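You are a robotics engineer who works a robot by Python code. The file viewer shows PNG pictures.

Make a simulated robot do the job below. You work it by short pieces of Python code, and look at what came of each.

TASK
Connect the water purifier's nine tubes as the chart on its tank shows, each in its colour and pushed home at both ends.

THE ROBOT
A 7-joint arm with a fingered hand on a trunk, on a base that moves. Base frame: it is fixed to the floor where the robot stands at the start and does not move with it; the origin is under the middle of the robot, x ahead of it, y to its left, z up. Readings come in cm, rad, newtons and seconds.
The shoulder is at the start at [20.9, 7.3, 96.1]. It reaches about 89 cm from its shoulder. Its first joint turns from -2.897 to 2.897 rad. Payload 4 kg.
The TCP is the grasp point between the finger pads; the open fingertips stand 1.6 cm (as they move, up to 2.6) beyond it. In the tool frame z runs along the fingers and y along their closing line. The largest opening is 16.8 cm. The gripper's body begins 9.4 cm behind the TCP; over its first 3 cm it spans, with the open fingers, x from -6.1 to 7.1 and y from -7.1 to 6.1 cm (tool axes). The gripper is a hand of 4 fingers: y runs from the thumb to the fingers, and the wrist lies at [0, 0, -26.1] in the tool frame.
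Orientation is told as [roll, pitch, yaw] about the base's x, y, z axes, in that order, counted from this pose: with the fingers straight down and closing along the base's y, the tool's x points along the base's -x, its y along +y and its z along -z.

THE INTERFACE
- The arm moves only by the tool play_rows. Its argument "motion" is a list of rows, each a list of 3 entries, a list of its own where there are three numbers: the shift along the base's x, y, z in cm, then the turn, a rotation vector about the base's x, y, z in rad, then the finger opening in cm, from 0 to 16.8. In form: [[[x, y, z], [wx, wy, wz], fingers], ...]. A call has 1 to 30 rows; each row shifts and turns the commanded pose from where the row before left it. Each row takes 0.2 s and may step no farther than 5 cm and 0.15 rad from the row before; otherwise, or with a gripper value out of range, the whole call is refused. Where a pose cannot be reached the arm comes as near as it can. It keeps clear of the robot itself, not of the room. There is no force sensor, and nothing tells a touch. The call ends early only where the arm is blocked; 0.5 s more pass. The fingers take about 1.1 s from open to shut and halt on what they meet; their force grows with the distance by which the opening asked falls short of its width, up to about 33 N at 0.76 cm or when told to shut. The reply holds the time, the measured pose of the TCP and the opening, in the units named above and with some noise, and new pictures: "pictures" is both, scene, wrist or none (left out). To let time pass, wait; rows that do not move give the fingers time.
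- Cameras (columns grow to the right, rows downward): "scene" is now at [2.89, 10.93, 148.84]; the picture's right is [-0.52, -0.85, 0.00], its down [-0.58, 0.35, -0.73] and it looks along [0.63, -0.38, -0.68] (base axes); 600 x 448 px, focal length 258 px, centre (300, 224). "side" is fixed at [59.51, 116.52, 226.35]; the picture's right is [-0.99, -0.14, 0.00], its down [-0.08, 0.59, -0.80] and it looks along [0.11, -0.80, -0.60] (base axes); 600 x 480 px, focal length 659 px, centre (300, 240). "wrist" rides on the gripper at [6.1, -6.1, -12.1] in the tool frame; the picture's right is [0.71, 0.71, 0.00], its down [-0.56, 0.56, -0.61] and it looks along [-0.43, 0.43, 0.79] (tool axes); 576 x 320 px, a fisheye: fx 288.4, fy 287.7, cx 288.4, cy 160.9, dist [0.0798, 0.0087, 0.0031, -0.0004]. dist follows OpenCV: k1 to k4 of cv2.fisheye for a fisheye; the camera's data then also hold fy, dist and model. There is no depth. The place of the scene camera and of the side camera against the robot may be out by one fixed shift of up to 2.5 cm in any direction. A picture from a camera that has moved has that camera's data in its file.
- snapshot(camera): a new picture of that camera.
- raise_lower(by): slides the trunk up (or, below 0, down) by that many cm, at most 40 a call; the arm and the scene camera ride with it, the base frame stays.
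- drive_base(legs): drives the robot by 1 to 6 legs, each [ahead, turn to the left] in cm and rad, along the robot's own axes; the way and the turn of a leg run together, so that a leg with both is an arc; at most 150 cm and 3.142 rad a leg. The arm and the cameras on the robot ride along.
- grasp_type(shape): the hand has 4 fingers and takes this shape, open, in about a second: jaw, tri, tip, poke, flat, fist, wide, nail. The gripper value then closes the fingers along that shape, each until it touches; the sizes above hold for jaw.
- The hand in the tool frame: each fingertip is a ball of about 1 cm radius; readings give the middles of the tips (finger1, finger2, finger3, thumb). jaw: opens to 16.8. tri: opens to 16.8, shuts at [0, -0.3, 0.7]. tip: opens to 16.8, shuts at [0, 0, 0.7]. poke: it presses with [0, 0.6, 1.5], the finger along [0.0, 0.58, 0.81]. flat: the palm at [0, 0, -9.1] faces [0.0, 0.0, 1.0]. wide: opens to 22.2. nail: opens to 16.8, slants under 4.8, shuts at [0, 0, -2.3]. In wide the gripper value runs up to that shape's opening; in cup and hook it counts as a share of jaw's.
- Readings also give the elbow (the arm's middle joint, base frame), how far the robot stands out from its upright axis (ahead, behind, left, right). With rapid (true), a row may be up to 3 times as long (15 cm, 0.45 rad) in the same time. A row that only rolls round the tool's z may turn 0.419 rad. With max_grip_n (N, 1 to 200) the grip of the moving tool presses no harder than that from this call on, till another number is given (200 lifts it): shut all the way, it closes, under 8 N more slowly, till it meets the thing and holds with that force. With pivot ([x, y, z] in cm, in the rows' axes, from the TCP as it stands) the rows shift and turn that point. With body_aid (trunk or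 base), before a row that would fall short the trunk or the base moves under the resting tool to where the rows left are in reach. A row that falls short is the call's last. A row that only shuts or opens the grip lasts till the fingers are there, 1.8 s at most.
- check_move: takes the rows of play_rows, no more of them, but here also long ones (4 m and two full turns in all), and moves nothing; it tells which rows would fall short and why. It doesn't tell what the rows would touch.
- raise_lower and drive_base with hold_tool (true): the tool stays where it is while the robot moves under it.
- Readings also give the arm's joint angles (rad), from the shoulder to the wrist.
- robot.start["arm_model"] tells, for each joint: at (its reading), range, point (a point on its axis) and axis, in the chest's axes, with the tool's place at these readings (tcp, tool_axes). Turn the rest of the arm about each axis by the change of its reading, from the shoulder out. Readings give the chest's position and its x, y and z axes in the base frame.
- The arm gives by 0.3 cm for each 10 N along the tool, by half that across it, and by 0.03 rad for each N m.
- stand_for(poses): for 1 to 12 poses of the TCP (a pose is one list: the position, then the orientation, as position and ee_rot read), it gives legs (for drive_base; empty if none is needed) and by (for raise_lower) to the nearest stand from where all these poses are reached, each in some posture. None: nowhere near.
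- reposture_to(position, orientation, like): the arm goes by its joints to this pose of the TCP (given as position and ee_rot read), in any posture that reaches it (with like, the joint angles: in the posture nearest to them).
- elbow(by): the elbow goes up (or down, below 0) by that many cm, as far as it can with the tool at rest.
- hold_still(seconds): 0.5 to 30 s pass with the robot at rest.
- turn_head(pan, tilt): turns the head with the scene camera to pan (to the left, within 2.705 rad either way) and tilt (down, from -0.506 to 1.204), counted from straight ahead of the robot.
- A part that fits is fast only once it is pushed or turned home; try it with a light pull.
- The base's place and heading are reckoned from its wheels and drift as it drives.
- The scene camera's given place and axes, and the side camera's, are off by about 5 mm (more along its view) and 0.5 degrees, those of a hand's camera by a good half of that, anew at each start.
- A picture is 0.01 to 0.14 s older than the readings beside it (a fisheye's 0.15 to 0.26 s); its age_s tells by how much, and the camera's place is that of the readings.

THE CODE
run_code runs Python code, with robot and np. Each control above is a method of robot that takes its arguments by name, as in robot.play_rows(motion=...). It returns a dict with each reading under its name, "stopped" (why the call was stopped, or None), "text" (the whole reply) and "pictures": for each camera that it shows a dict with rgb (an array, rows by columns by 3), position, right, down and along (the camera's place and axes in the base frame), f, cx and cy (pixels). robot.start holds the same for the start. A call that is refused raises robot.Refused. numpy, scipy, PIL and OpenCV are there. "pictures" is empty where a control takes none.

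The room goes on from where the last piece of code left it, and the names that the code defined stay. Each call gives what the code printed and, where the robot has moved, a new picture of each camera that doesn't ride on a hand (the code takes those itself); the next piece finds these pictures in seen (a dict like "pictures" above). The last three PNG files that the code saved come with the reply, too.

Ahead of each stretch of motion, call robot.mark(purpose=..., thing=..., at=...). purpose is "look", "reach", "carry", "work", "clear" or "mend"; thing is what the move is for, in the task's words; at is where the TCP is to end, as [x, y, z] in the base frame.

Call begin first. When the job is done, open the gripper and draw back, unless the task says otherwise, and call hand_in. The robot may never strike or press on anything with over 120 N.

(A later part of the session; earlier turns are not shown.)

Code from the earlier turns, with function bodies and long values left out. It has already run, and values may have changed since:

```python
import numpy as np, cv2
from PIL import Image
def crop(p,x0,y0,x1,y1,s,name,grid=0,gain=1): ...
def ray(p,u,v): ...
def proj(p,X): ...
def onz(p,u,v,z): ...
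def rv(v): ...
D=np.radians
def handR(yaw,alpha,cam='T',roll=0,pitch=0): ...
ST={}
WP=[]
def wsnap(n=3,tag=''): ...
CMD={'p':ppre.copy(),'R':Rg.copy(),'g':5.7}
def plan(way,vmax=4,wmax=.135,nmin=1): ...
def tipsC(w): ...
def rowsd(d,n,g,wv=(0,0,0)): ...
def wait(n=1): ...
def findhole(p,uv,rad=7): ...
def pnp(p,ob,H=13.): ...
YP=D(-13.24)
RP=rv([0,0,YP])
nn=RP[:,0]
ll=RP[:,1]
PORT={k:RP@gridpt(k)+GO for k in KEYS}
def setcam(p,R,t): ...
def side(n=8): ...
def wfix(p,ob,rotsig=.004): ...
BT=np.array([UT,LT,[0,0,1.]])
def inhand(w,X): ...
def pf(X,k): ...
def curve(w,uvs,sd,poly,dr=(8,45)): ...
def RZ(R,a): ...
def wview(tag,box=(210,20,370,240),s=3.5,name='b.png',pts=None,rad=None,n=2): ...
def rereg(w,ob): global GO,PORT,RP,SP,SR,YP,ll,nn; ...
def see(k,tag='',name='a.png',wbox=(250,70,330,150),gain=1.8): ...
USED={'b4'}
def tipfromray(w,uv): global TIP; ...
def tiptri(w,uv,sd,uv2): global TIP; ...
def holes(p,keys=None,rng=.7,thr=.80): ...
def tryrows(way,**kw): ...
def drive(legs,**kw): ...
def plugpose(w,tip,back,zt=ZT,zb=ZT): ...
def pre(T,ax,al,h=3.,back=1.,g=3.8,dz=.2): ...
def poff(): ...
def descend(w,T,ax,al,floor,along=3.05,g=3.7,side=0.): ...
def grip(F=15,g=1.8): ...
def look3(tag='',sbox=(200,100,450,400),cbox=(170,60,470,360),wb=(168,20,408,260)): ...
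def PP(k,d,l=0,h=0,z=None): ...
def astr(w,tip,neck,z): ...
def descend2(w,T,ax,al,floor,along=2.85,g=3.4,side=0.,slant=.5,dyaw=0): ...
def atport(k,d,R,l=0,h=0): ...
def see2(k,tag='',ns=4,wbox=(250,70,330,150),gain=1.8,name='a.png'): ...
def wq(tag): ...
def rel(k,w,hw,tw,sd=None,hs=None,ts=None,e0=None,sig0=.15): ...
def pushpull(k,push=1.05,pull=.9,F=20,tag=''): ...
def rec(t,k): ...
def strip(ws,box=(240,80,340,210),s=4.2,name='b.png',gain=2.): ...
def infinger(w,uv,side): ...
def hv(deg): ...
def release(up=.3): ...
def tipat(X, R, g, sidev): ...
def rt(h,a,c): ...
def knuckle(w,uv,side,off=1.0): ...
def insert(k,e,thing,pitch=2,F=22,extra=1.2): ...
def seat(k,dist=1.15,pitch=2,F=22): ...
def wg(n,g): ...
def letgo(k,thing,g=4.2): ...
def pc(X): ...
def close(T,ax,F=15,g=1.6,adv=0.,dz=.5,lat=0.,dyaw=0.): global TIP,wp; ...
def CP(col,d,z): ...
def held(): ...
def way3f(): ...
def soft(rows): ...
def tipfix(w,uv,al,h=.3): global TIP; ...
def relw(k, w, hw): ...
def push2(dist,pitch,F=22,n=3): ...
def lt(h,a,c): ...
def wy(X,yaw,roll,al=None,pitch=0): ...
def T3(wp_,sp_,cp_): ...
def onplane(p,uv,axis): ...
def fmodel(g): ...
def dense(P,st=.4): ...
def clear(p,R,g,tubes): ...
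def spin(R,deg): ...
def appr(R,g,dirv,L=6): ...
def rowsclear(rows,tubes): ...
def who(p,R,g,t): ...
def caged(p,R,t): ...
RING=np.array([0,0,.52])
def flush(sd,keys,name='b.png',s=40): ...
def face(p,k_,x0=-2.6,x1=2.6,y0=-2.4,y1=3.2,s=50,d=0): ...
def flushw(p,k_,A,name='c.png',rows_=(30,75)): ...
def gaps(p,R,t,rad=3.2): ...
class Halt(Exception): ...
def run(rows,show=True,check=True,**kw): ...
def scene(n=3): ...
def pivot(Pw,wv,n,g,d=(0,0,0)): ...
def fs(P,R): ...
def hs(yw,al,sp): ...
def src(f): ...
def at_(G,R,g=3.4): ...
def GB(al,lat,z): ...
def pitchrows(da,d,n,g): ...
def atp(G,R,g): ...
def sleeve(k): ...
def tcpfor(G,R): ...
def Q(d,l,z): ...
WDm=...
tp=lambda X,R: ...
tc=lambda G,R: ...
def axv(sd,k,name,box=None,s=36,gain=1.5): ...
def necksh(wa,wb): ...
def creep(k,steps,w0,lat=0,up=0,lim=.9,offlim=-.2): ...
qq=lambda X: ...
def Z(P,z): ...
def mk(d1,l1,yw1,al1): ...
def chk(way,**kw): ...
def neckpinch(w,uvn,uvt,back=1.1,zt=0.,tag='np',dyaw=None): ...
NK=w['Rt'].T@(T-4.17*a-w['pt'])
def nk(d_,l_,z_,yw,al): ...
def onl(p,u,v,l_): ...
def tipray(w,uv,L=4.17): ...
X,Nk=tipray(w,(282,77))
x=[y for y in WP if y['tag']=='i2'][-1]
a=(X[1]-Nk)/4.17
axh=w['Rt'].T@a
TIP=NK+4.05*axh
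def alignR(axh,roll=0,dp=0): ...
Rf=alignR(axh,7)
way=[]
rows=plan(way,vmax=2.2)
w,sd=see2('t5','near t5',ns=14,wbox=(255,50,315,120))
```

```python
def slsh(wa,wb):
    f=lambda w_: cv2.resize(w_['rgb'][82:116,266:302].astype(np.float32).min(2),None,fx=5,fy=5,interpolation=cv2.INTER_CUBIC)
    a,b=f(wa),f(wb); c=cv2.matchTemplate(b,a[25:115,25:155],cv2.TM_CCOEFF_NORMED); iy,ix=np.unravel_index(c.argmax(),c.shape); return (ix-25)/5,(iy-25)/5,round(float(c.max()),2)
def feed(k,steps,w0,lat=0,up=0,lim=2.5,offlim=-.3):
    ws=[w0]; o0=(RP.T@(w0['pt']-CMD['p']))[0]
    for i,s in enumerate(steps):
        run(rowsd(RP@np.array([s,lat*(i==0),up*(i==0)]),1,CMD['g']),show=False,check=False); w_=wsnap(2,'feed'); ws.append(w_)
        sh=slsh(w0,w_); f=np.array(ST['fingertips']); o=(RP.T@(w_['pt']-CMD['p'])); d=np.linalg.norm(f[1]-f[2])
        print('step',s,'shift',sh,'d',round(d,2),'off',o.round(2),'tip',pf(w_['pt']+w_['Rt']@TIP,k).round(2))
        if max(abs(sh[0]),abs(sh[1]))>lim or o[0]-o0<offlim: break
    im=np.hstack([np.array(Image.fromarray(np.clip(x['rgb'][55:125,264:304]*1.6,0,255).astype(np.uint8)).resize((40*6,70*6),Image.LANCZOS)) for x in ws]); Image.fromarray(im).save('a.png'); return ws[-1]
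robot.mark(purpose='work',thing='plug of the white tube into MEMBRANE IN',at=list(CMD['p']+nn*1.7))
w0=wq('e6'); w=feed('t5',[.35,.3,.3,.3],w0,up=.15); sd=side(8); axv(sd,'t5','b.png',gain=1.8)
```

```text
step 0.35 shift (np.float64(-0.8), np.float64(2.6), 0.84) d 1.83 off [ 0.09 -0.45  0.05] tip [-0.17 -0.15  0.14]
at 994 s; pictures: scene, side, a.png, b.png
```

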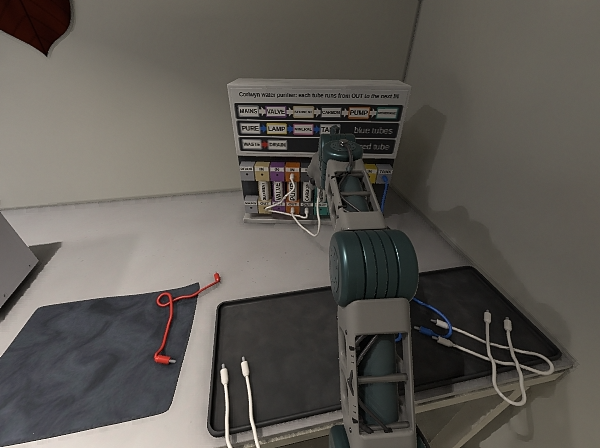

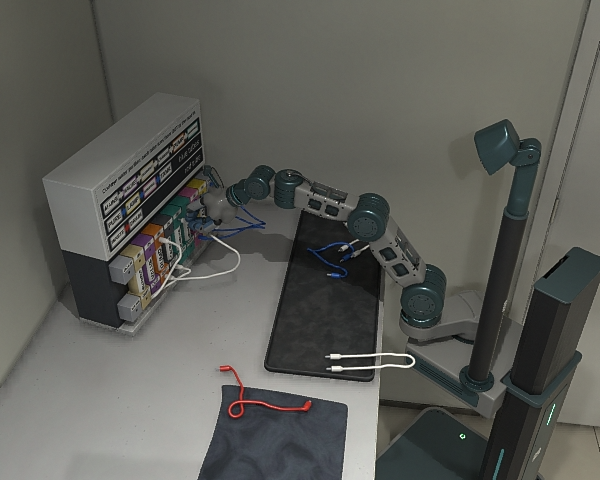

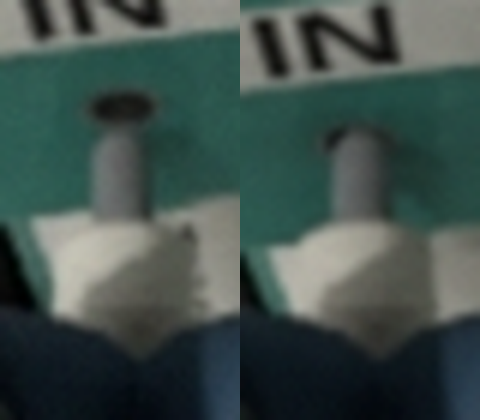

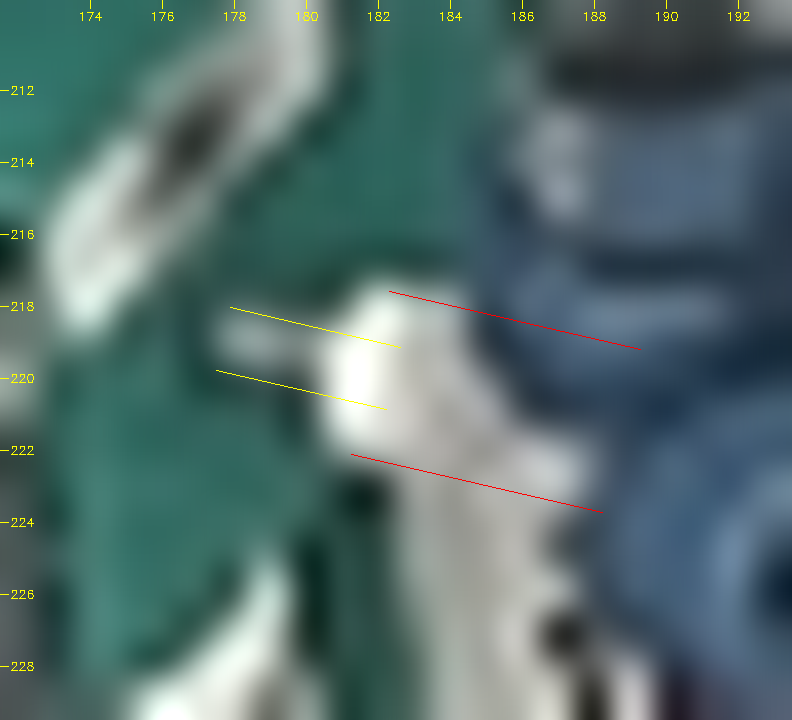

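```python
w=feed('t5',[.3,.3,.3],w,lat=.06,lim=9,offlim=-.3); sd=side(8); axv(sd,'t5','b.png',gain=1.8)
```

```text
step 0.3 shift (np.float64(1.2), np.float64(-0.2), 0.97) d 1.83 off [ 0.11 -0.32  0.09] tip [0.16 0.03 0.19]
step 0.3 shift (np.float64(0.8), np.float64(0.4), 0.97) d 1.83 off [-0.04 -0.37 -0.02] tip [ 0.31 -0.01  0.07]
step 0.3 shift (np.float64(3.4), np.float64(0.6), 0.89) d 1.83 off [-0.07 -0.29  0.14] tip [0.57 0.07 0.22]
at 996 s; pictures: scene, side, a.png, b.png
```

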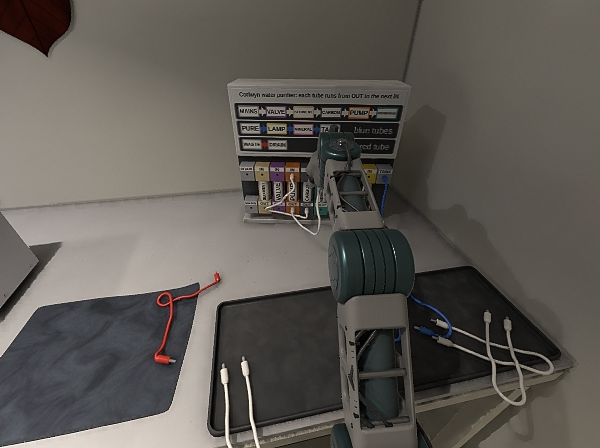

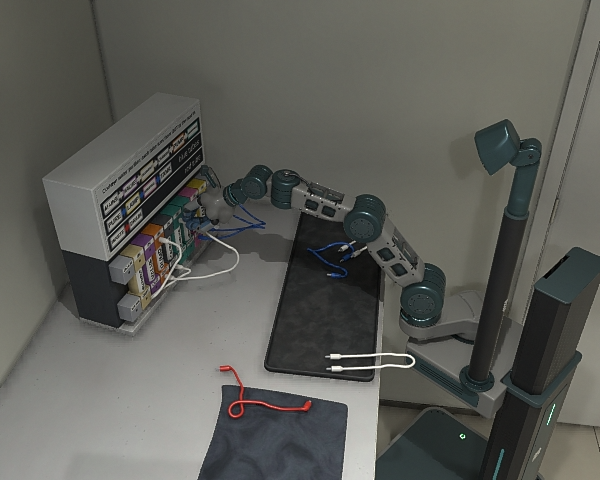

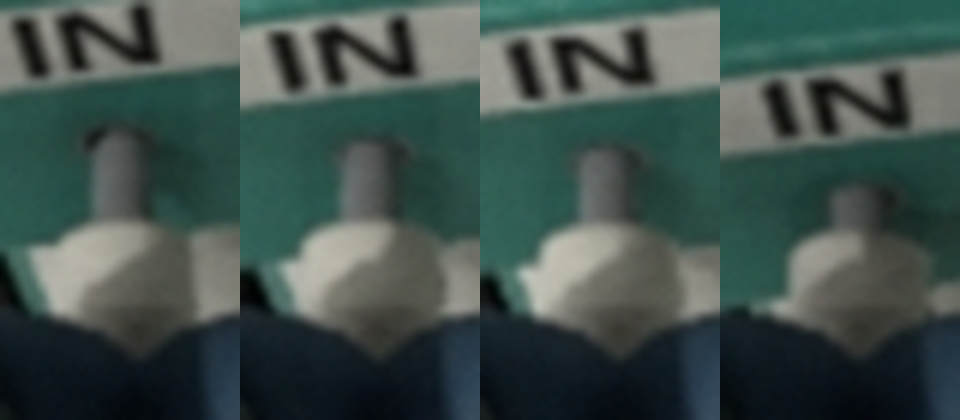

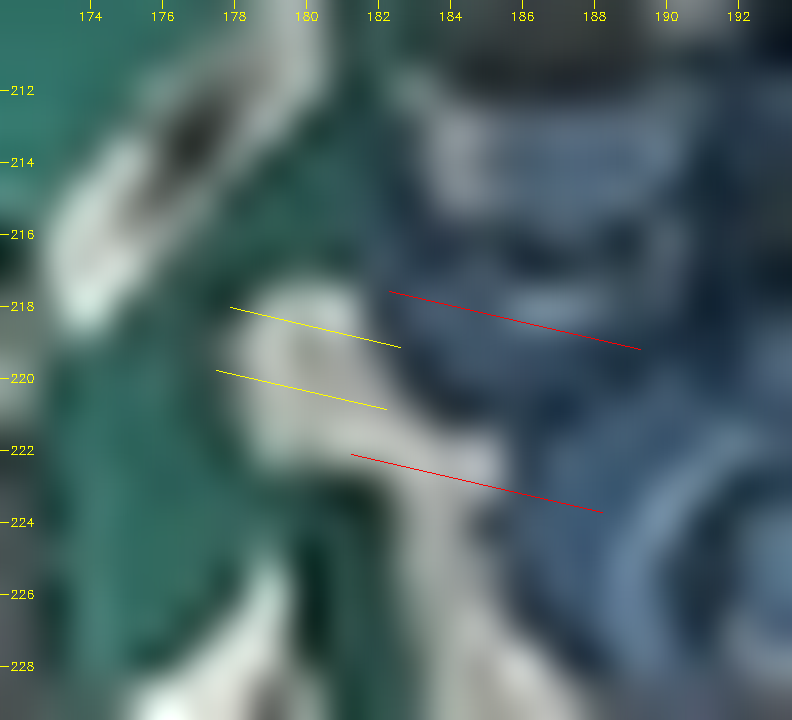

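```python
w=feed('t5',[.3,.3,.3],w,lat=-.08,lim=9,offlim=-.45); sd=side(8); flush(sd,['t5','t3'])
```

```text
step 0.3 shift (np.float64(-0.2), np.float64(0.2), 0.99) d 1.83 off [-0.13 -0.15  0.07] tip [0.81 0.14 0.16]
step 0.3 shift (np.float64(0.0), np.float64(1.6), 0.98) d 1.83 off [-0.22 -0.25  0.21] tip [1.02 0.03 0.28]
step 0.3 shift (np.float64(-0.4), np.float64(3.0), 0.94) d 1.83 off [-0.5  -0.2   0.07] tip [1.03 0.09 0.12]
at 998 s; pictures: scene, side, a.png, b.png
```

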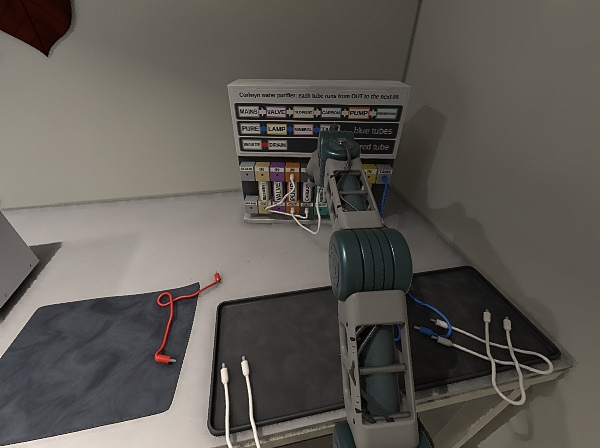

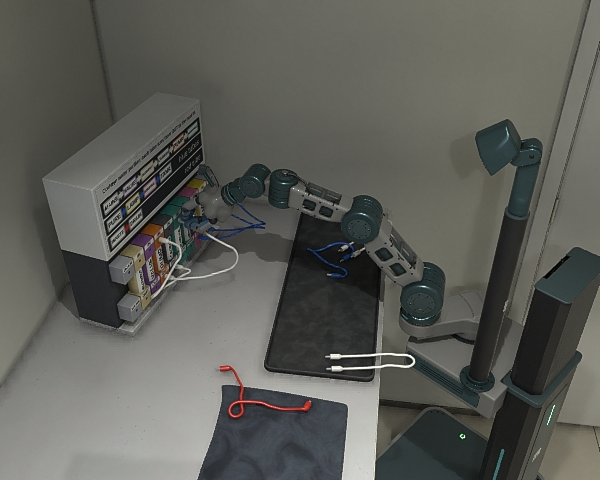

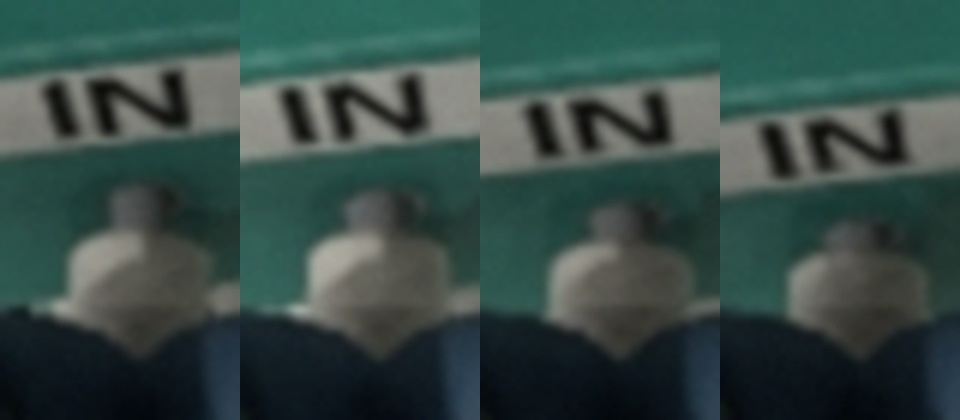

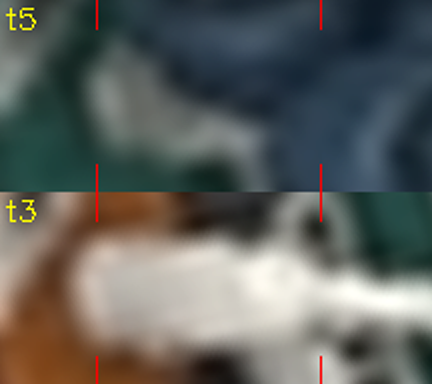

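```python
sd=side(16); axv(sd,'t5','b.png',gain=1.9); w=wsnap(3,'e7'); crop(w,250,70,325,200,7,'a.png',grid=10,gain=2.2); print(qq(tipsC(w)),pf(tipsC(w)[1:3].mean(0),'t5'),pf(w['pt']+w['Rt']@NK,'t5'),RP.T@(w['pt']-CMD['p']))
```

```text
[[  3.03 -10.86 120.62]
 [  3.93 -10.89 119.29]
 [  3.97  -9.08 119.51]
 [  2.95  -9.44 120.79]] [-3.95  0.02  0.35] [-3.02  0.09  0.15] [-0.5  -0.2   0.07]
at 998 s; pictures: b.png, a.png
```

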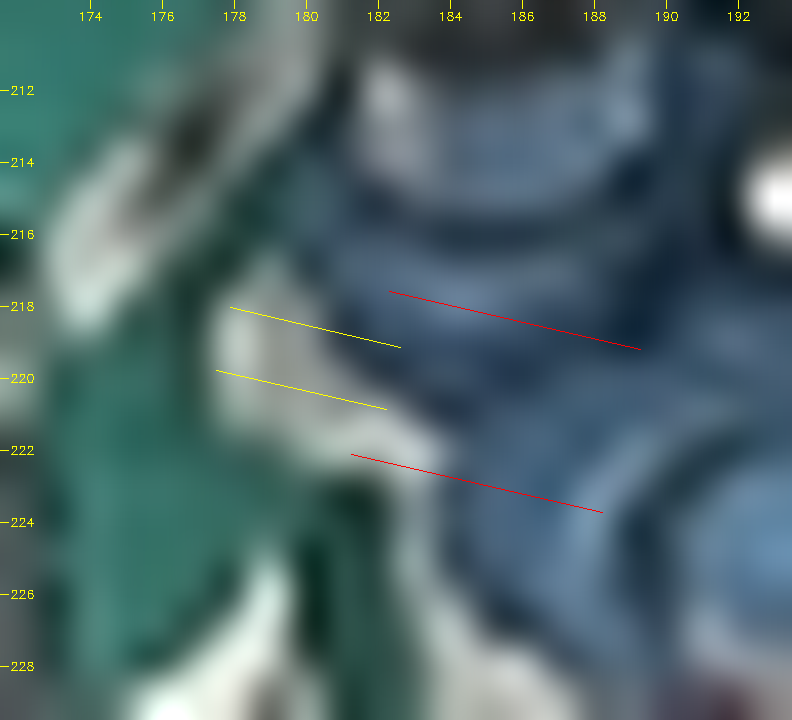

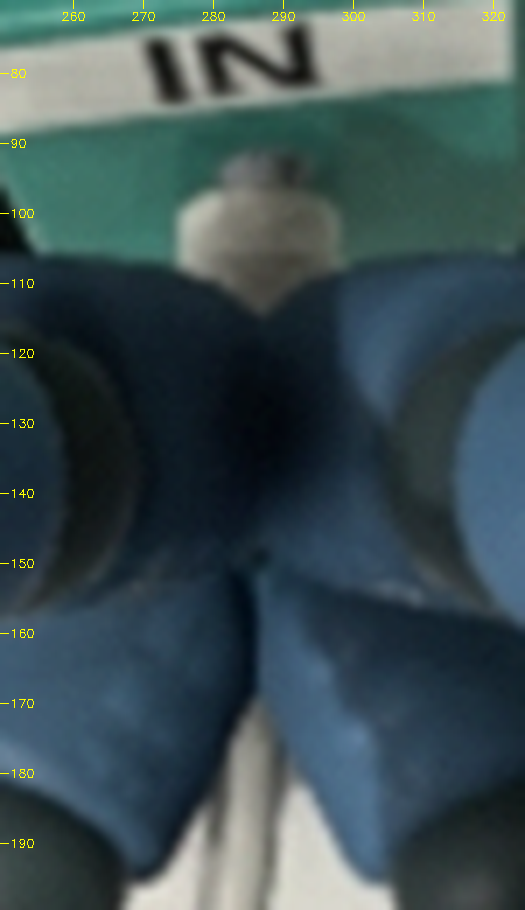

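```python
Pn=CMD['p']+CMD['R']@NK
run(pivot(Pn,-ll*D(10),2,.5,-.4*nn+[0,0,.25]),show=False,check=False); w1=wsnap(2,'e8'); print(RP.T@(w1['pt']-CMD['p']),pf(w1['pt']+w1['Rt']@NK,'t5'))
w=feed('t5',[.35,.35],w1,lim=9,offlim=-.6); sd=side(12); axv(sd,'t5','b.png',gain=1.9); print(pf(w['pt']+w['Rt']@NK,'t5')); crop(w,250,70,325,200,7,'c.png',grid=10,gain=2.2)
```

```text
[-0.03 -0.4   0.01] [-2.94 -0.11  0.34]
step 0.35 shift (np.float64(0.4), np.float64(0.0), 1.0) d 1.83 off [-0.28 -0.47 -0.09] tip [ 1.15 -0.18  0.92]
step 0.35 shift (np.float64(0.6), np.float64(3.0), 0.97) d 1.83 off [-0.36 -0.32  0.12] tip [ 1.42 -0.03  1.12]
[-2.57 -0.03  0.45]
at 1000 s; pictures: scene, side, a.png, b.png, c.png
```

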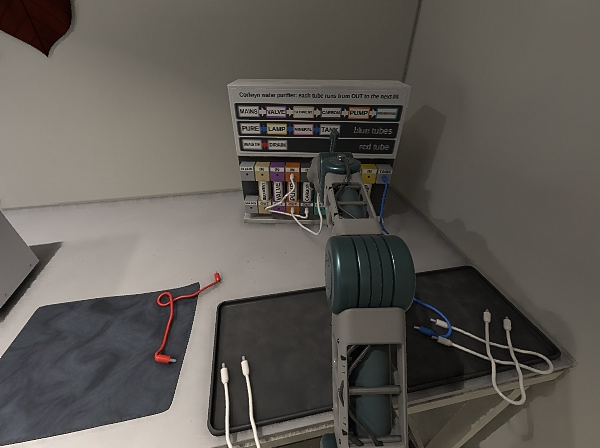

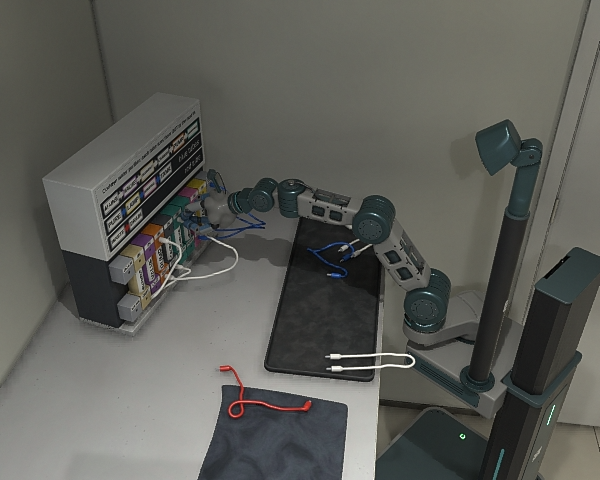

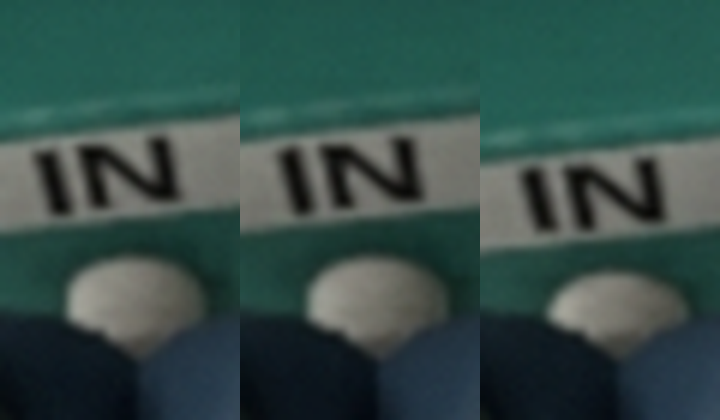

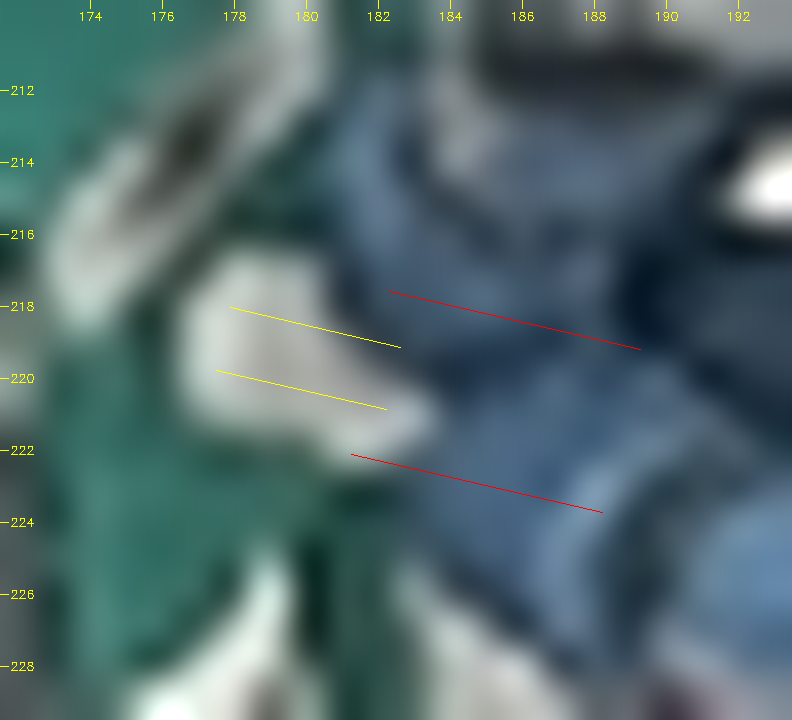

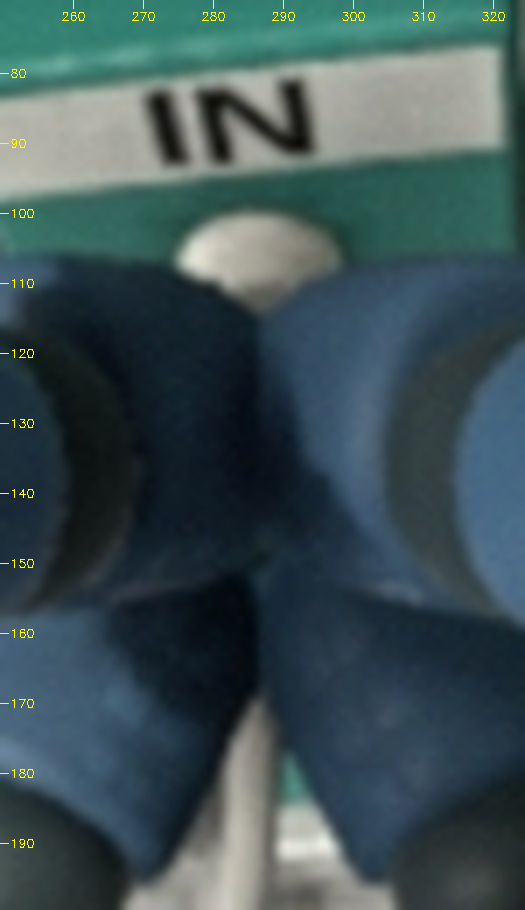

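```python
run(rowsd(-nn*.95+[0,0,-.15],2,.5),show=False,check=False); w1=wsnap(2,'pull'); print(RP.T@(w1['pt']-CMD['p']),pf(w1['pt']+w1['Rt']@NK,'t5'))
robot.mark(purpose='clear',thing='white tube PUMP OUT to MEMBRANE IN',at=list(CMD['p']-3*nn+[0,0,3]))
run(rowsd(nn*.1,1,3.4)+rowsd(-nn*1.2+[0,0,1.2],1,3.4)+rowsd(-nn*2+[0,0,2.0],1,3.4),show=False,check=False)
sd=side(12); flush(sd,['t5','t3','b3']); w=wsnap(2,'after'); crop(w1,250,70,325,200,5,'c.png',grid=10,gain=2.2); crop(w,150,0,430,320,2.6,'a.png',grid=20,gain=1.5)
USED.add('t5')
```

```text
[ 0.17 -0.5   0.05] [-2.98 -0.21  0.24]
at 1002 s; pictures: scene, side, b.png, c.png, a.png
```

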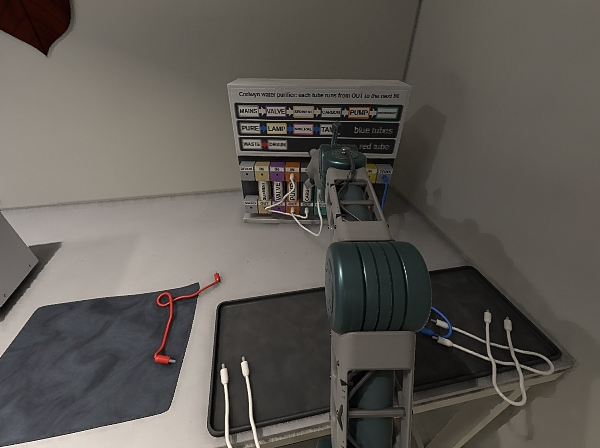

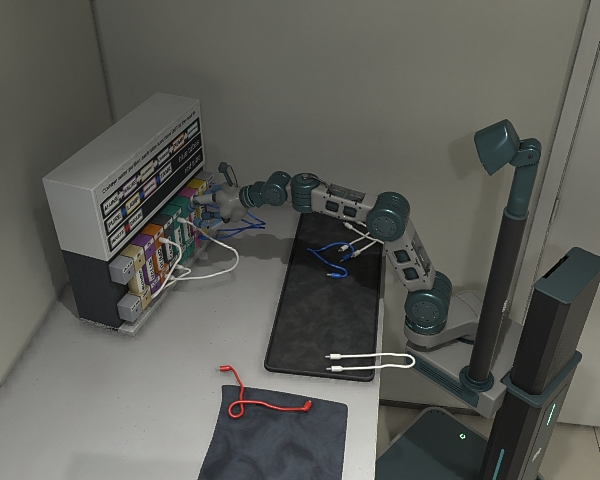

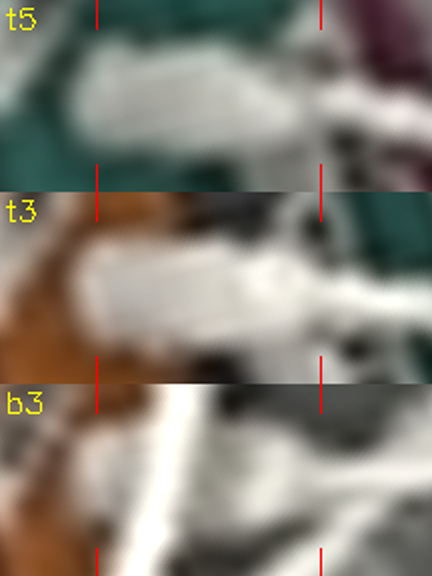

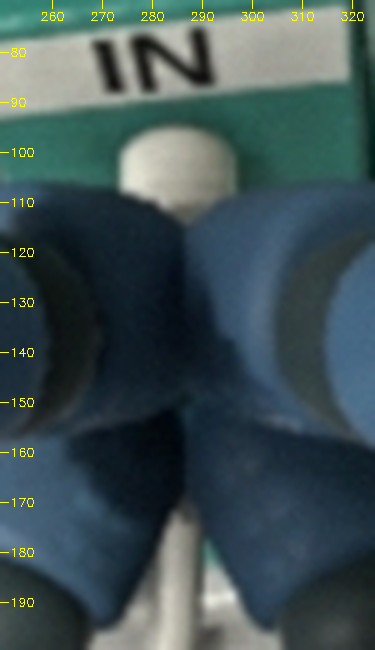

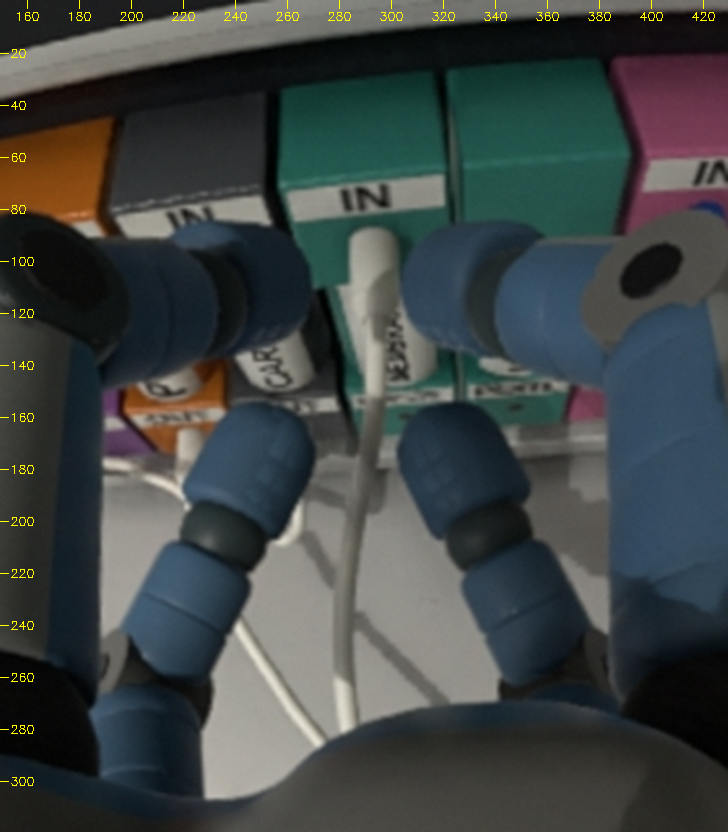

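```python
sd=side(10); sc=scene(6); crop(sc,380,250,590,430,4.6,'a.png',grid=10,gain=1.5); crop(sd,280,195,430,305,6,'b.png',grid=10,gain=1.5); crop(sc,230,150,410,260,5.5,'c.png',grid=10,gain=1.3)
```

```text
at 1002 s; pictures: a.png, b.png, c.png
```

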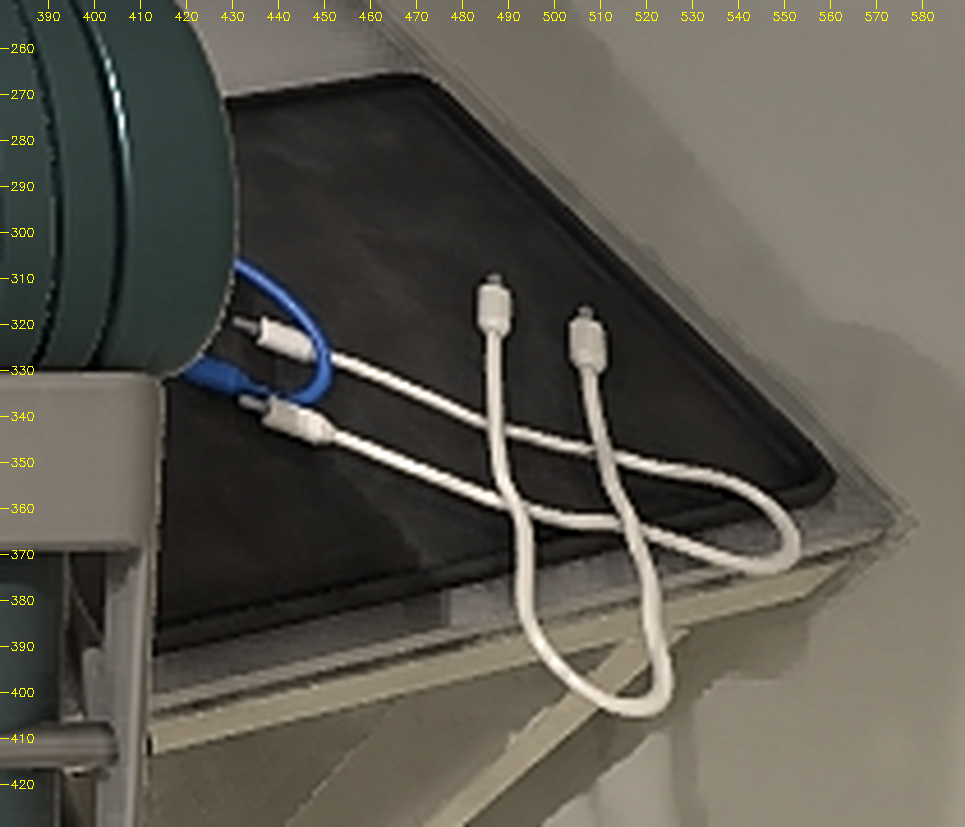

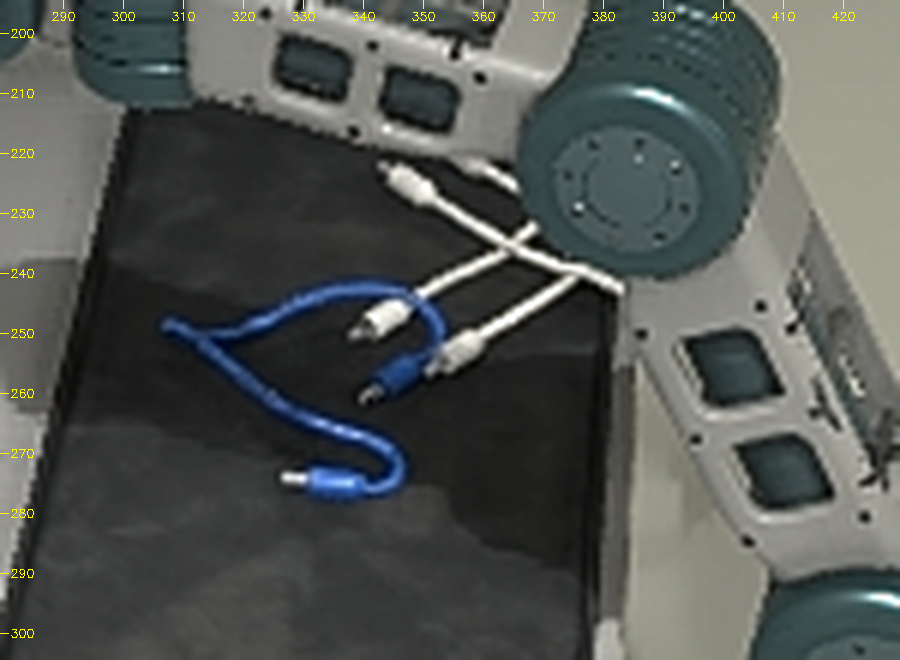

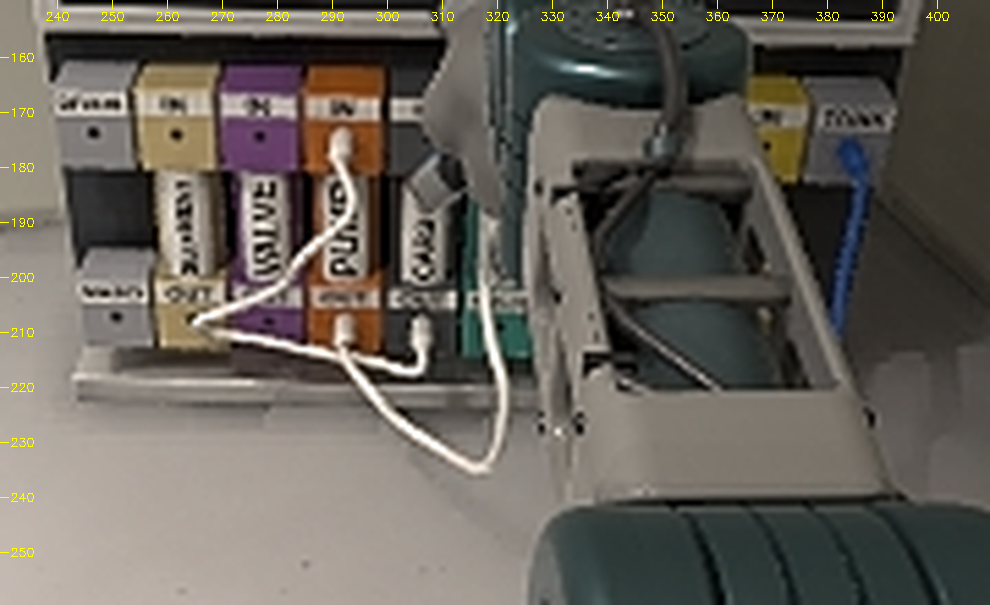

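```python
crop(sd,135,230,205,310,12,'a.png',grid=5,gain=1.2); crop(sc,255,185,315,225,16,'b.png',grid=5,gain=1.2)
print(qq(WDm)); print(qq(np.array([PORT[k] for k in ['b2','b1','b0','t1']])))
for nm,t_,n_ in [('w3L',(487,310),(487,322.5)),('w3R',(507,317),(508,331)),('w2far',(431,319.5),(449,326.5)),('w2near',(432,336.5),(452,344))]:
    T=onz(sc,*t_,100.15); B=onz(sc,*n_,100.15); a=T-B; print(nm,T,B,np.linalg.norm(a).round(2),np.degrees(np.arctan2(a[1],a[0])).round(0))
```

```text
[[  2.8   -0.   119.05]
 [  3.24  -0.   118.85]
 [  3.68  -0.   118.65]
 [  4.12   0.   118.45]
 [  4.56   0.   118.25]
 [  5.     0.   118.05]
 [  5.     0.   118.05]
 [  5.2    0.   117.55]
 [  5.4    0.   117.05]
 [  5.6   -0.   116.55]
 [  5.8   -0.   116.05]
 [  6.    -0.   115.55]
 [  6.    -0.   115.55]
 [  5.87   0.25 115.2 ]
 [  5.75   0.5  114.86]
 [  5.63   0.75 114.51]
 [  5.5    1.   114.16]
 [  5.38   1.25 113.82]
 [  5.25   1.5  113.47]
 [  5.12   1.75 113.12]
 [  5.     2.   112.78]
 [  4.88   2.25 112.43]
 [  4.75   2.5  112.08]
 [  4.62   2.75 111.73]
 [  4.5    3.   111.39]
 [  4.37   3.25 111.04]
 [  4.25   3.5  110.69]
 [  4.13   3.75 110.35]
 [  4.     4.   110.  ]
 [  4.     4.   110.  ]
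 [  3.87   4.34 109.75]
 [  3.75   4.69 109.5 ]
 [  3.62   5.03 109.25]
 [  3.5    5.37 109.  ]
 [  3.37   5.72 108.75]
 [  3.25   6.06 108.5 ]
 [  3.12   6.41 108.25]
 [  3.     6.75 108.  ]
 [  2.88   7.09 107.75]
 [  2.75   7.44 107.5 ]
 [  2.63   7.78 107.25]
 [  2.5    8.12 107.  ]
 [  2.38   8.47 106.75]
 [  2.25   8.81 106.5 ]
 [  2.13   9.16 106.25]
 [  2.     9.5  106.  ]
 [  2.     9.5  106.  ]
 [  2.04   9.08 105.9 ]
 [  2.08   8.65 105.8 ]
 [  2.12   8.23 105.7 ]
 [  2.15   7.81 105.6 ]
 [  2.19   7.38 105.5 ]
 [  2.23   6.96 105.4 ]
 [  2.27   6.54 105.3 ]
 [  2.31   6.12 105.2 ]
 [  2.35   5.69 105.1 ]
 [  2.38   5.27 105.  ]
 [  2.42   4.85 104.9 ]
 [  2.46   4.42 104.8 ]
 [  2.5    4.   104.7 ]
 [  2.5    4.   104.7 ]
 [  2.61   3.57 104.69]
 [  2.71   3.14 104.67]
 [  2.82   2.71 104.66]
 [  2.93   2.29 104.64]
 [  3.04   1.86 104.63]
 [  3.14   1.43 104.61]
 [  3.25   1.   104.6 ]
 [  3.36   0.57 104.59]
 [  3.46   0.14 104.57]
 [  3.57  -0.29 104.56]
 [  3.68  -0.71 104.54]
 [  3.79  -1.14 104.53]
 [  3.89  -1.57 104.51]
 [  4.    -2.   104.5 ]
 [  4.    -2.   104.5 ]
 [  4.25  -2.37 104.62]
 [  4.5   -2.75 104.75]
 [  4.75  -3.12 104.88]
 [  5.    -3.5  105.  ]
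 [  5.25  -3.88 105.12]
 [  5.5   -4.25 105.25]
 [  5.75  -4.62 105.38]
 [  6.    -5.   105.5 ]
 [  6.    -5.   105.5 ]
 [  5.54  -5.   105.57]
 [  5.09  -5.   105.64]
 [  4.63  -5.   105.71]
 [  4.17  -5.   105.79]
 [  3.71  -5.   105.86]
 [  3.26  -5.   105.93]
 [  2.8   -5.   106.  ]]
[[  0.     5.   106.05]
 [  0.    10.   106.05]
 [  0.    15.   106.05]
 [  0.    10.   119.05]]
w3L [ 66.41 -61.39 100.15] [ 63.36 -58.65 100.15] 4.1 -42.0
w3R [ 63.71 -64.65 100.15] [ 60.48 -61.74 100.15] 4.35 -42.0
w2far [ 66.72 -45.91 100.15] [ 64.2  -48.96 100.15] 3.96 51.0
w2near [ 62.71 -43.47 100.15] [ 60.24 -46.78 100.15] 4.13 53.0
at 1002 s; pictures: a.png, b.png
```

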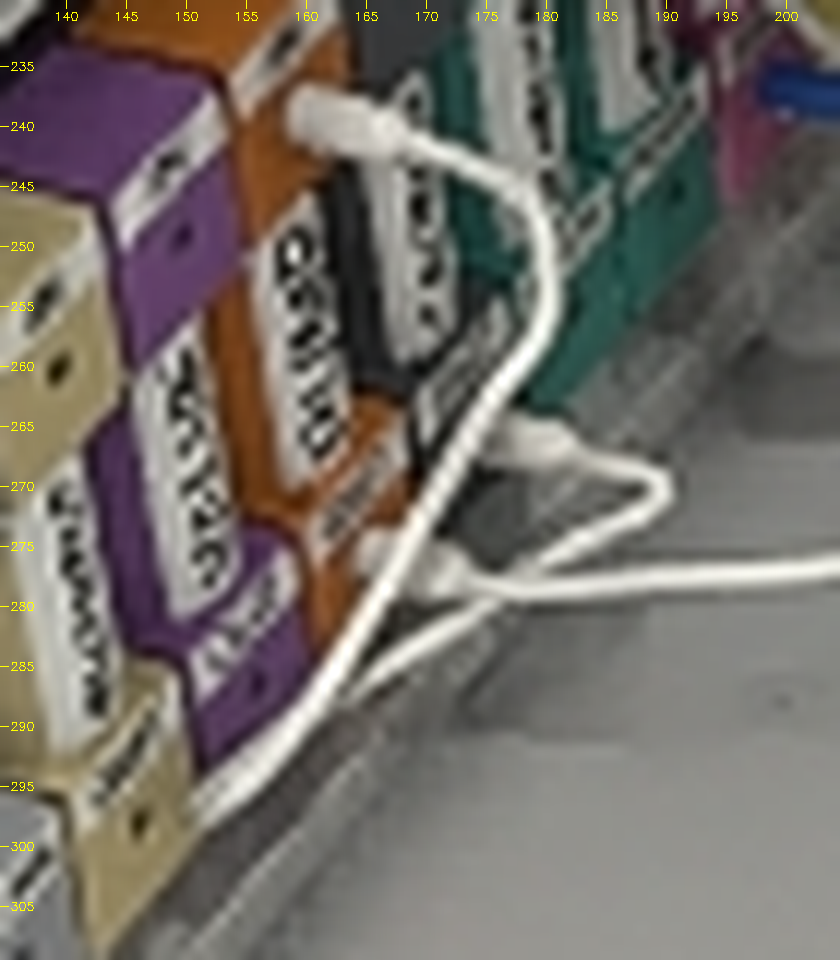

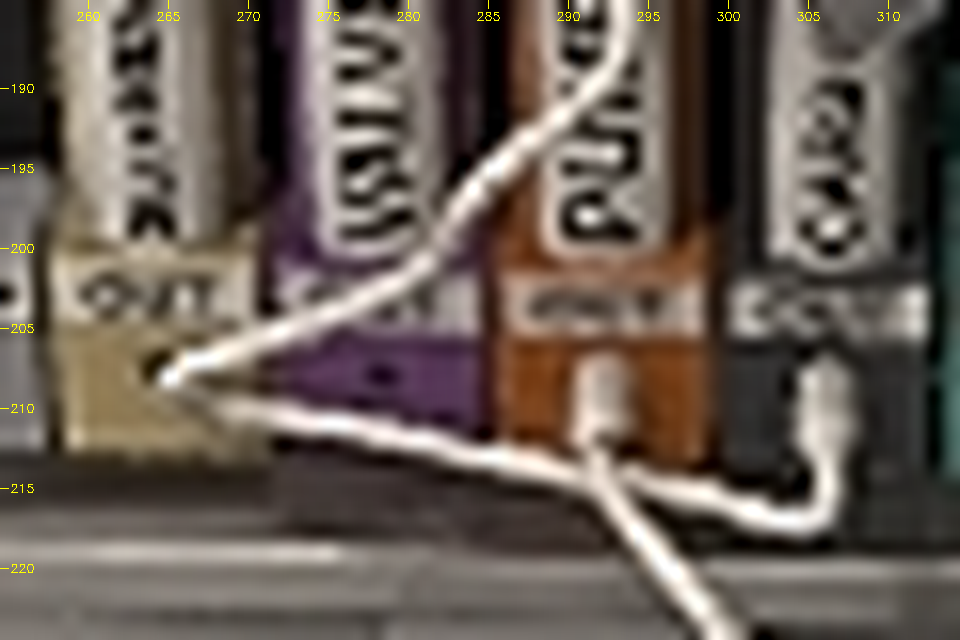

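```python
lo=curve(sc,[(265,208.3),(269,210),(273,210.7),(278,211.5),(284,213),(291,214.3),(297,215.5),(303,217)],sd,[(151,297.5),(155,293.5),(160,290),(165,286.5),(170,283),(176,279.5),(182,275.5),(188,273),(190,270)],dr=(60,120)); print(qq(lo))
up=curve(sc,[(265,208),(270,206),(275,204),(281,201),(285,196),(290,191.5),(293,187)],sd,[(151,297.5),(156,294.5),(160,289.5),(165,281),(170,271.5),(175,263),(179.5,257),(180,250),(178,245)],dr=(50,120)); print(qq(up))
crop(sd,160,205,250,290,10,'a.png',grid=5,gain=1.2); crop(sc,285,185,335,240,16,'b.png',grid=5,gain=1.2)
```

```text
[[  1.69   9.49 106.83]
 [  0.86   8.27 105.63]
 [  0.66   6.88 105.24]
 [  1.47   4.99 105.48]
 [  1.64   2.85 105.02]
 [  3.01   0.26 105.45]
 [  4.02  -1.88 105.68]
 [  5.34  -3.99 106.01]]
[[  2.87   9.25 107.7 ]
 [  3.56   7.34 108.98]
 [  3.88   5.54 110.03]
 [  4.24   3.42 111.46]
 [  5.58   1.9  114.15]
 [  6.     0.22 116.06]
 [  5.29  -0.7  117.31]]
at 1002 s; pictures: a.png, b.png
```

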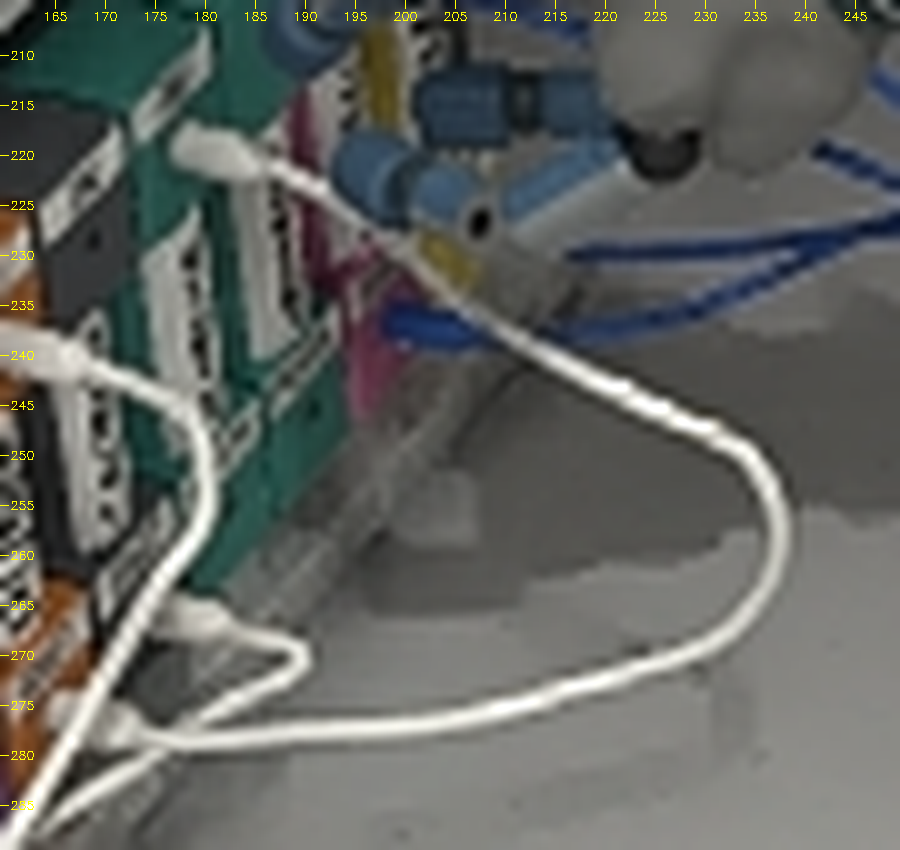

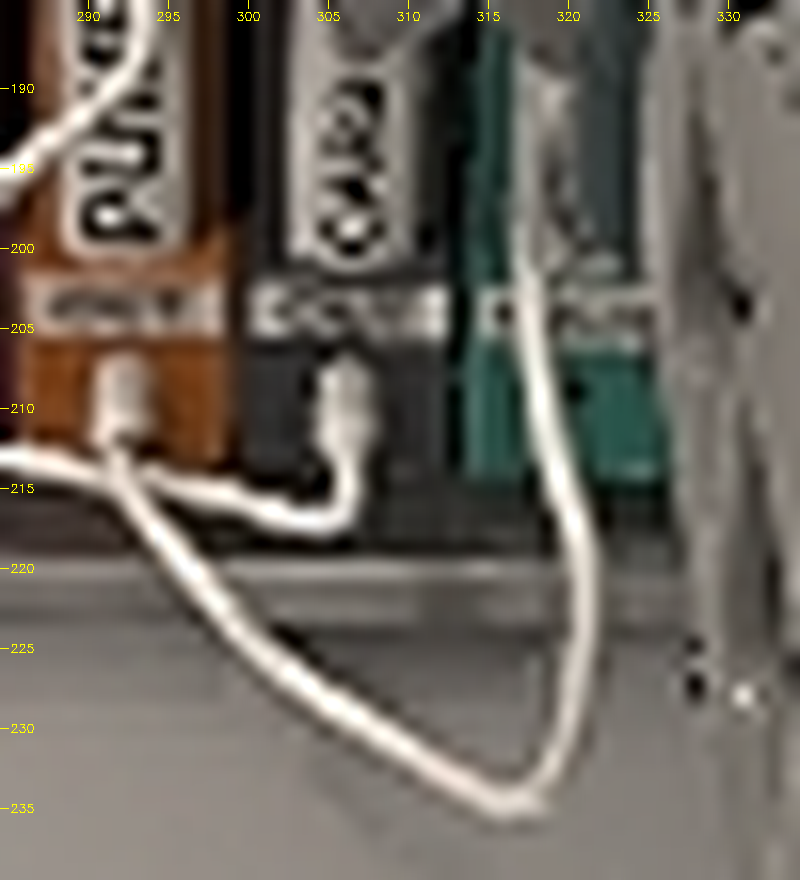

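```python
Qs=lambda L: np.array([Q(*x) for x in L])
WDm=dense(Qs([(2.8,0,119.05),(5.3,-.5,117.5),(6,.2,116),(5.6,1.9,114.1),(4.2,3.4,111.5),(3.85,5.5,110),(3.55,7.3,109),(2.9,9.25,107.7),(1.7,9.6,106.6),(.86,8.3,105.6),(1.2,5,105.3),(1.7,2.85,105.1),(3,.26,105.3),(5.3,-4,106),(5,-5,106),(2.8,-5,106.05)]))
Eu=curve(sc,[(317.3,200),(318.5,210),(320.5,218),(321,225),(319.5,232),(316,234.5),(310,231),(303,226.5),(297,220.5)],sd,[(200,229),(210,237),(222,243.5),(233,249),(237.5,257),(235,265),(228,269.5),(210,275),(195,277.5),(180,278.5)],dr=(50,120)); print(qq(Eu))
WEm=dense(np.vstack([PP('t5',2.8),Eu,PP('b3',2.8)]))
atr=lambda d_,l_,z_,R_: Q(d_,l_,z_)-R_@RING
Rw=handR(YP+D(3),D(12),roll=D(-22)); R1=handR(YP,D(26),roll=D(0)); R2=handR(YP+D(3),D(18),roll=D(-12))
way=[(atr(10,-3,123.5,R1),R1,3.4),(atr(11,5.5,118.5,R2),R2,4.6),(atr(8,6.8,111.3,Rw),Rw,4.6),(atr(5.8,6.7,109.9,Rw),Rw,4.6)]
rows=plan(way,vmax=3.5); rows=[[a,b,4.6] for a,b,c in rows]; print(len(rows),rowsclear(rows,{'wd':WDm,'we':WEm}),robot.check_move(motion=rows)['text'][:150])
```

```text
[[ 11.67  -8.29 116.49]
 [ 14.77  -8.66 114.97]
 [ 17.05  -9.24 113.73]
 [ 17.86  -9.46 111.85]
 [  4.65  -9.95  99.25]
 [ 15.62  -8.26 106.61]
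 [ 18.03  -6.36 109.71]
 [ 11.19  -4.16 106.27]
 [ 21.43  -2.72 115.69]]
10 {'wd': 1.2, 'we': 1.2, 'tab': 4.9, 'face': 4.1} every row is in reach
fingertips at the last pose, as now bent (base frame): [[109.9, -13.8, 112.3], [108.9, -15.1, 108.9], [109.5, -11.7, 107.6], [11
at 1002 s; pictures: scene, side
```

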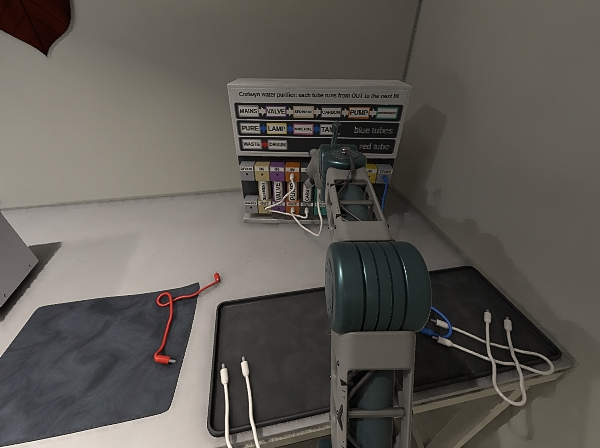

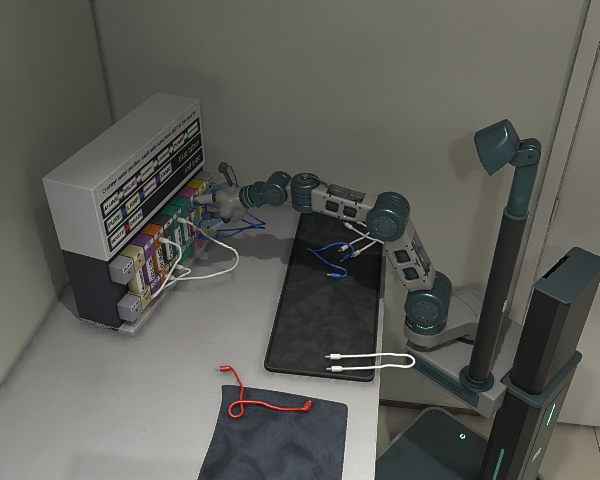

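```python
WEm=dense(np.vstack([PP('t5',2.8),Qs([(7,-9,118.2),(11.7,-8.4,116.5),(14.8,-8.7,115),(17,-9.2,113.5),(17.9,-9.4,111),(17.3,-9,108),(15.6,-8,106.6),(11.2,-4.2,106.2),(5,-.5,106)]),PP('b3',2.8)]))
print(rowsclear(rows,{'wd':WDm,'we':WEm}))
robot.mark(purpose='reach',thing='loop of the white tube CARBON to PUMP, which covers two holes',at=list(atr(2.6,6.5,109.5,Rw)))
run(rows,show=False,check=False); w=wview('j1',box=(170,30,410,240),s=3.5,pts=WDm[::4])
```

```text
{'wd': 1.2, 'we': 2.3, 'tab': 4.9, 'face': 4.1}
at 1004 s; pictures: scene, side, b.png
```

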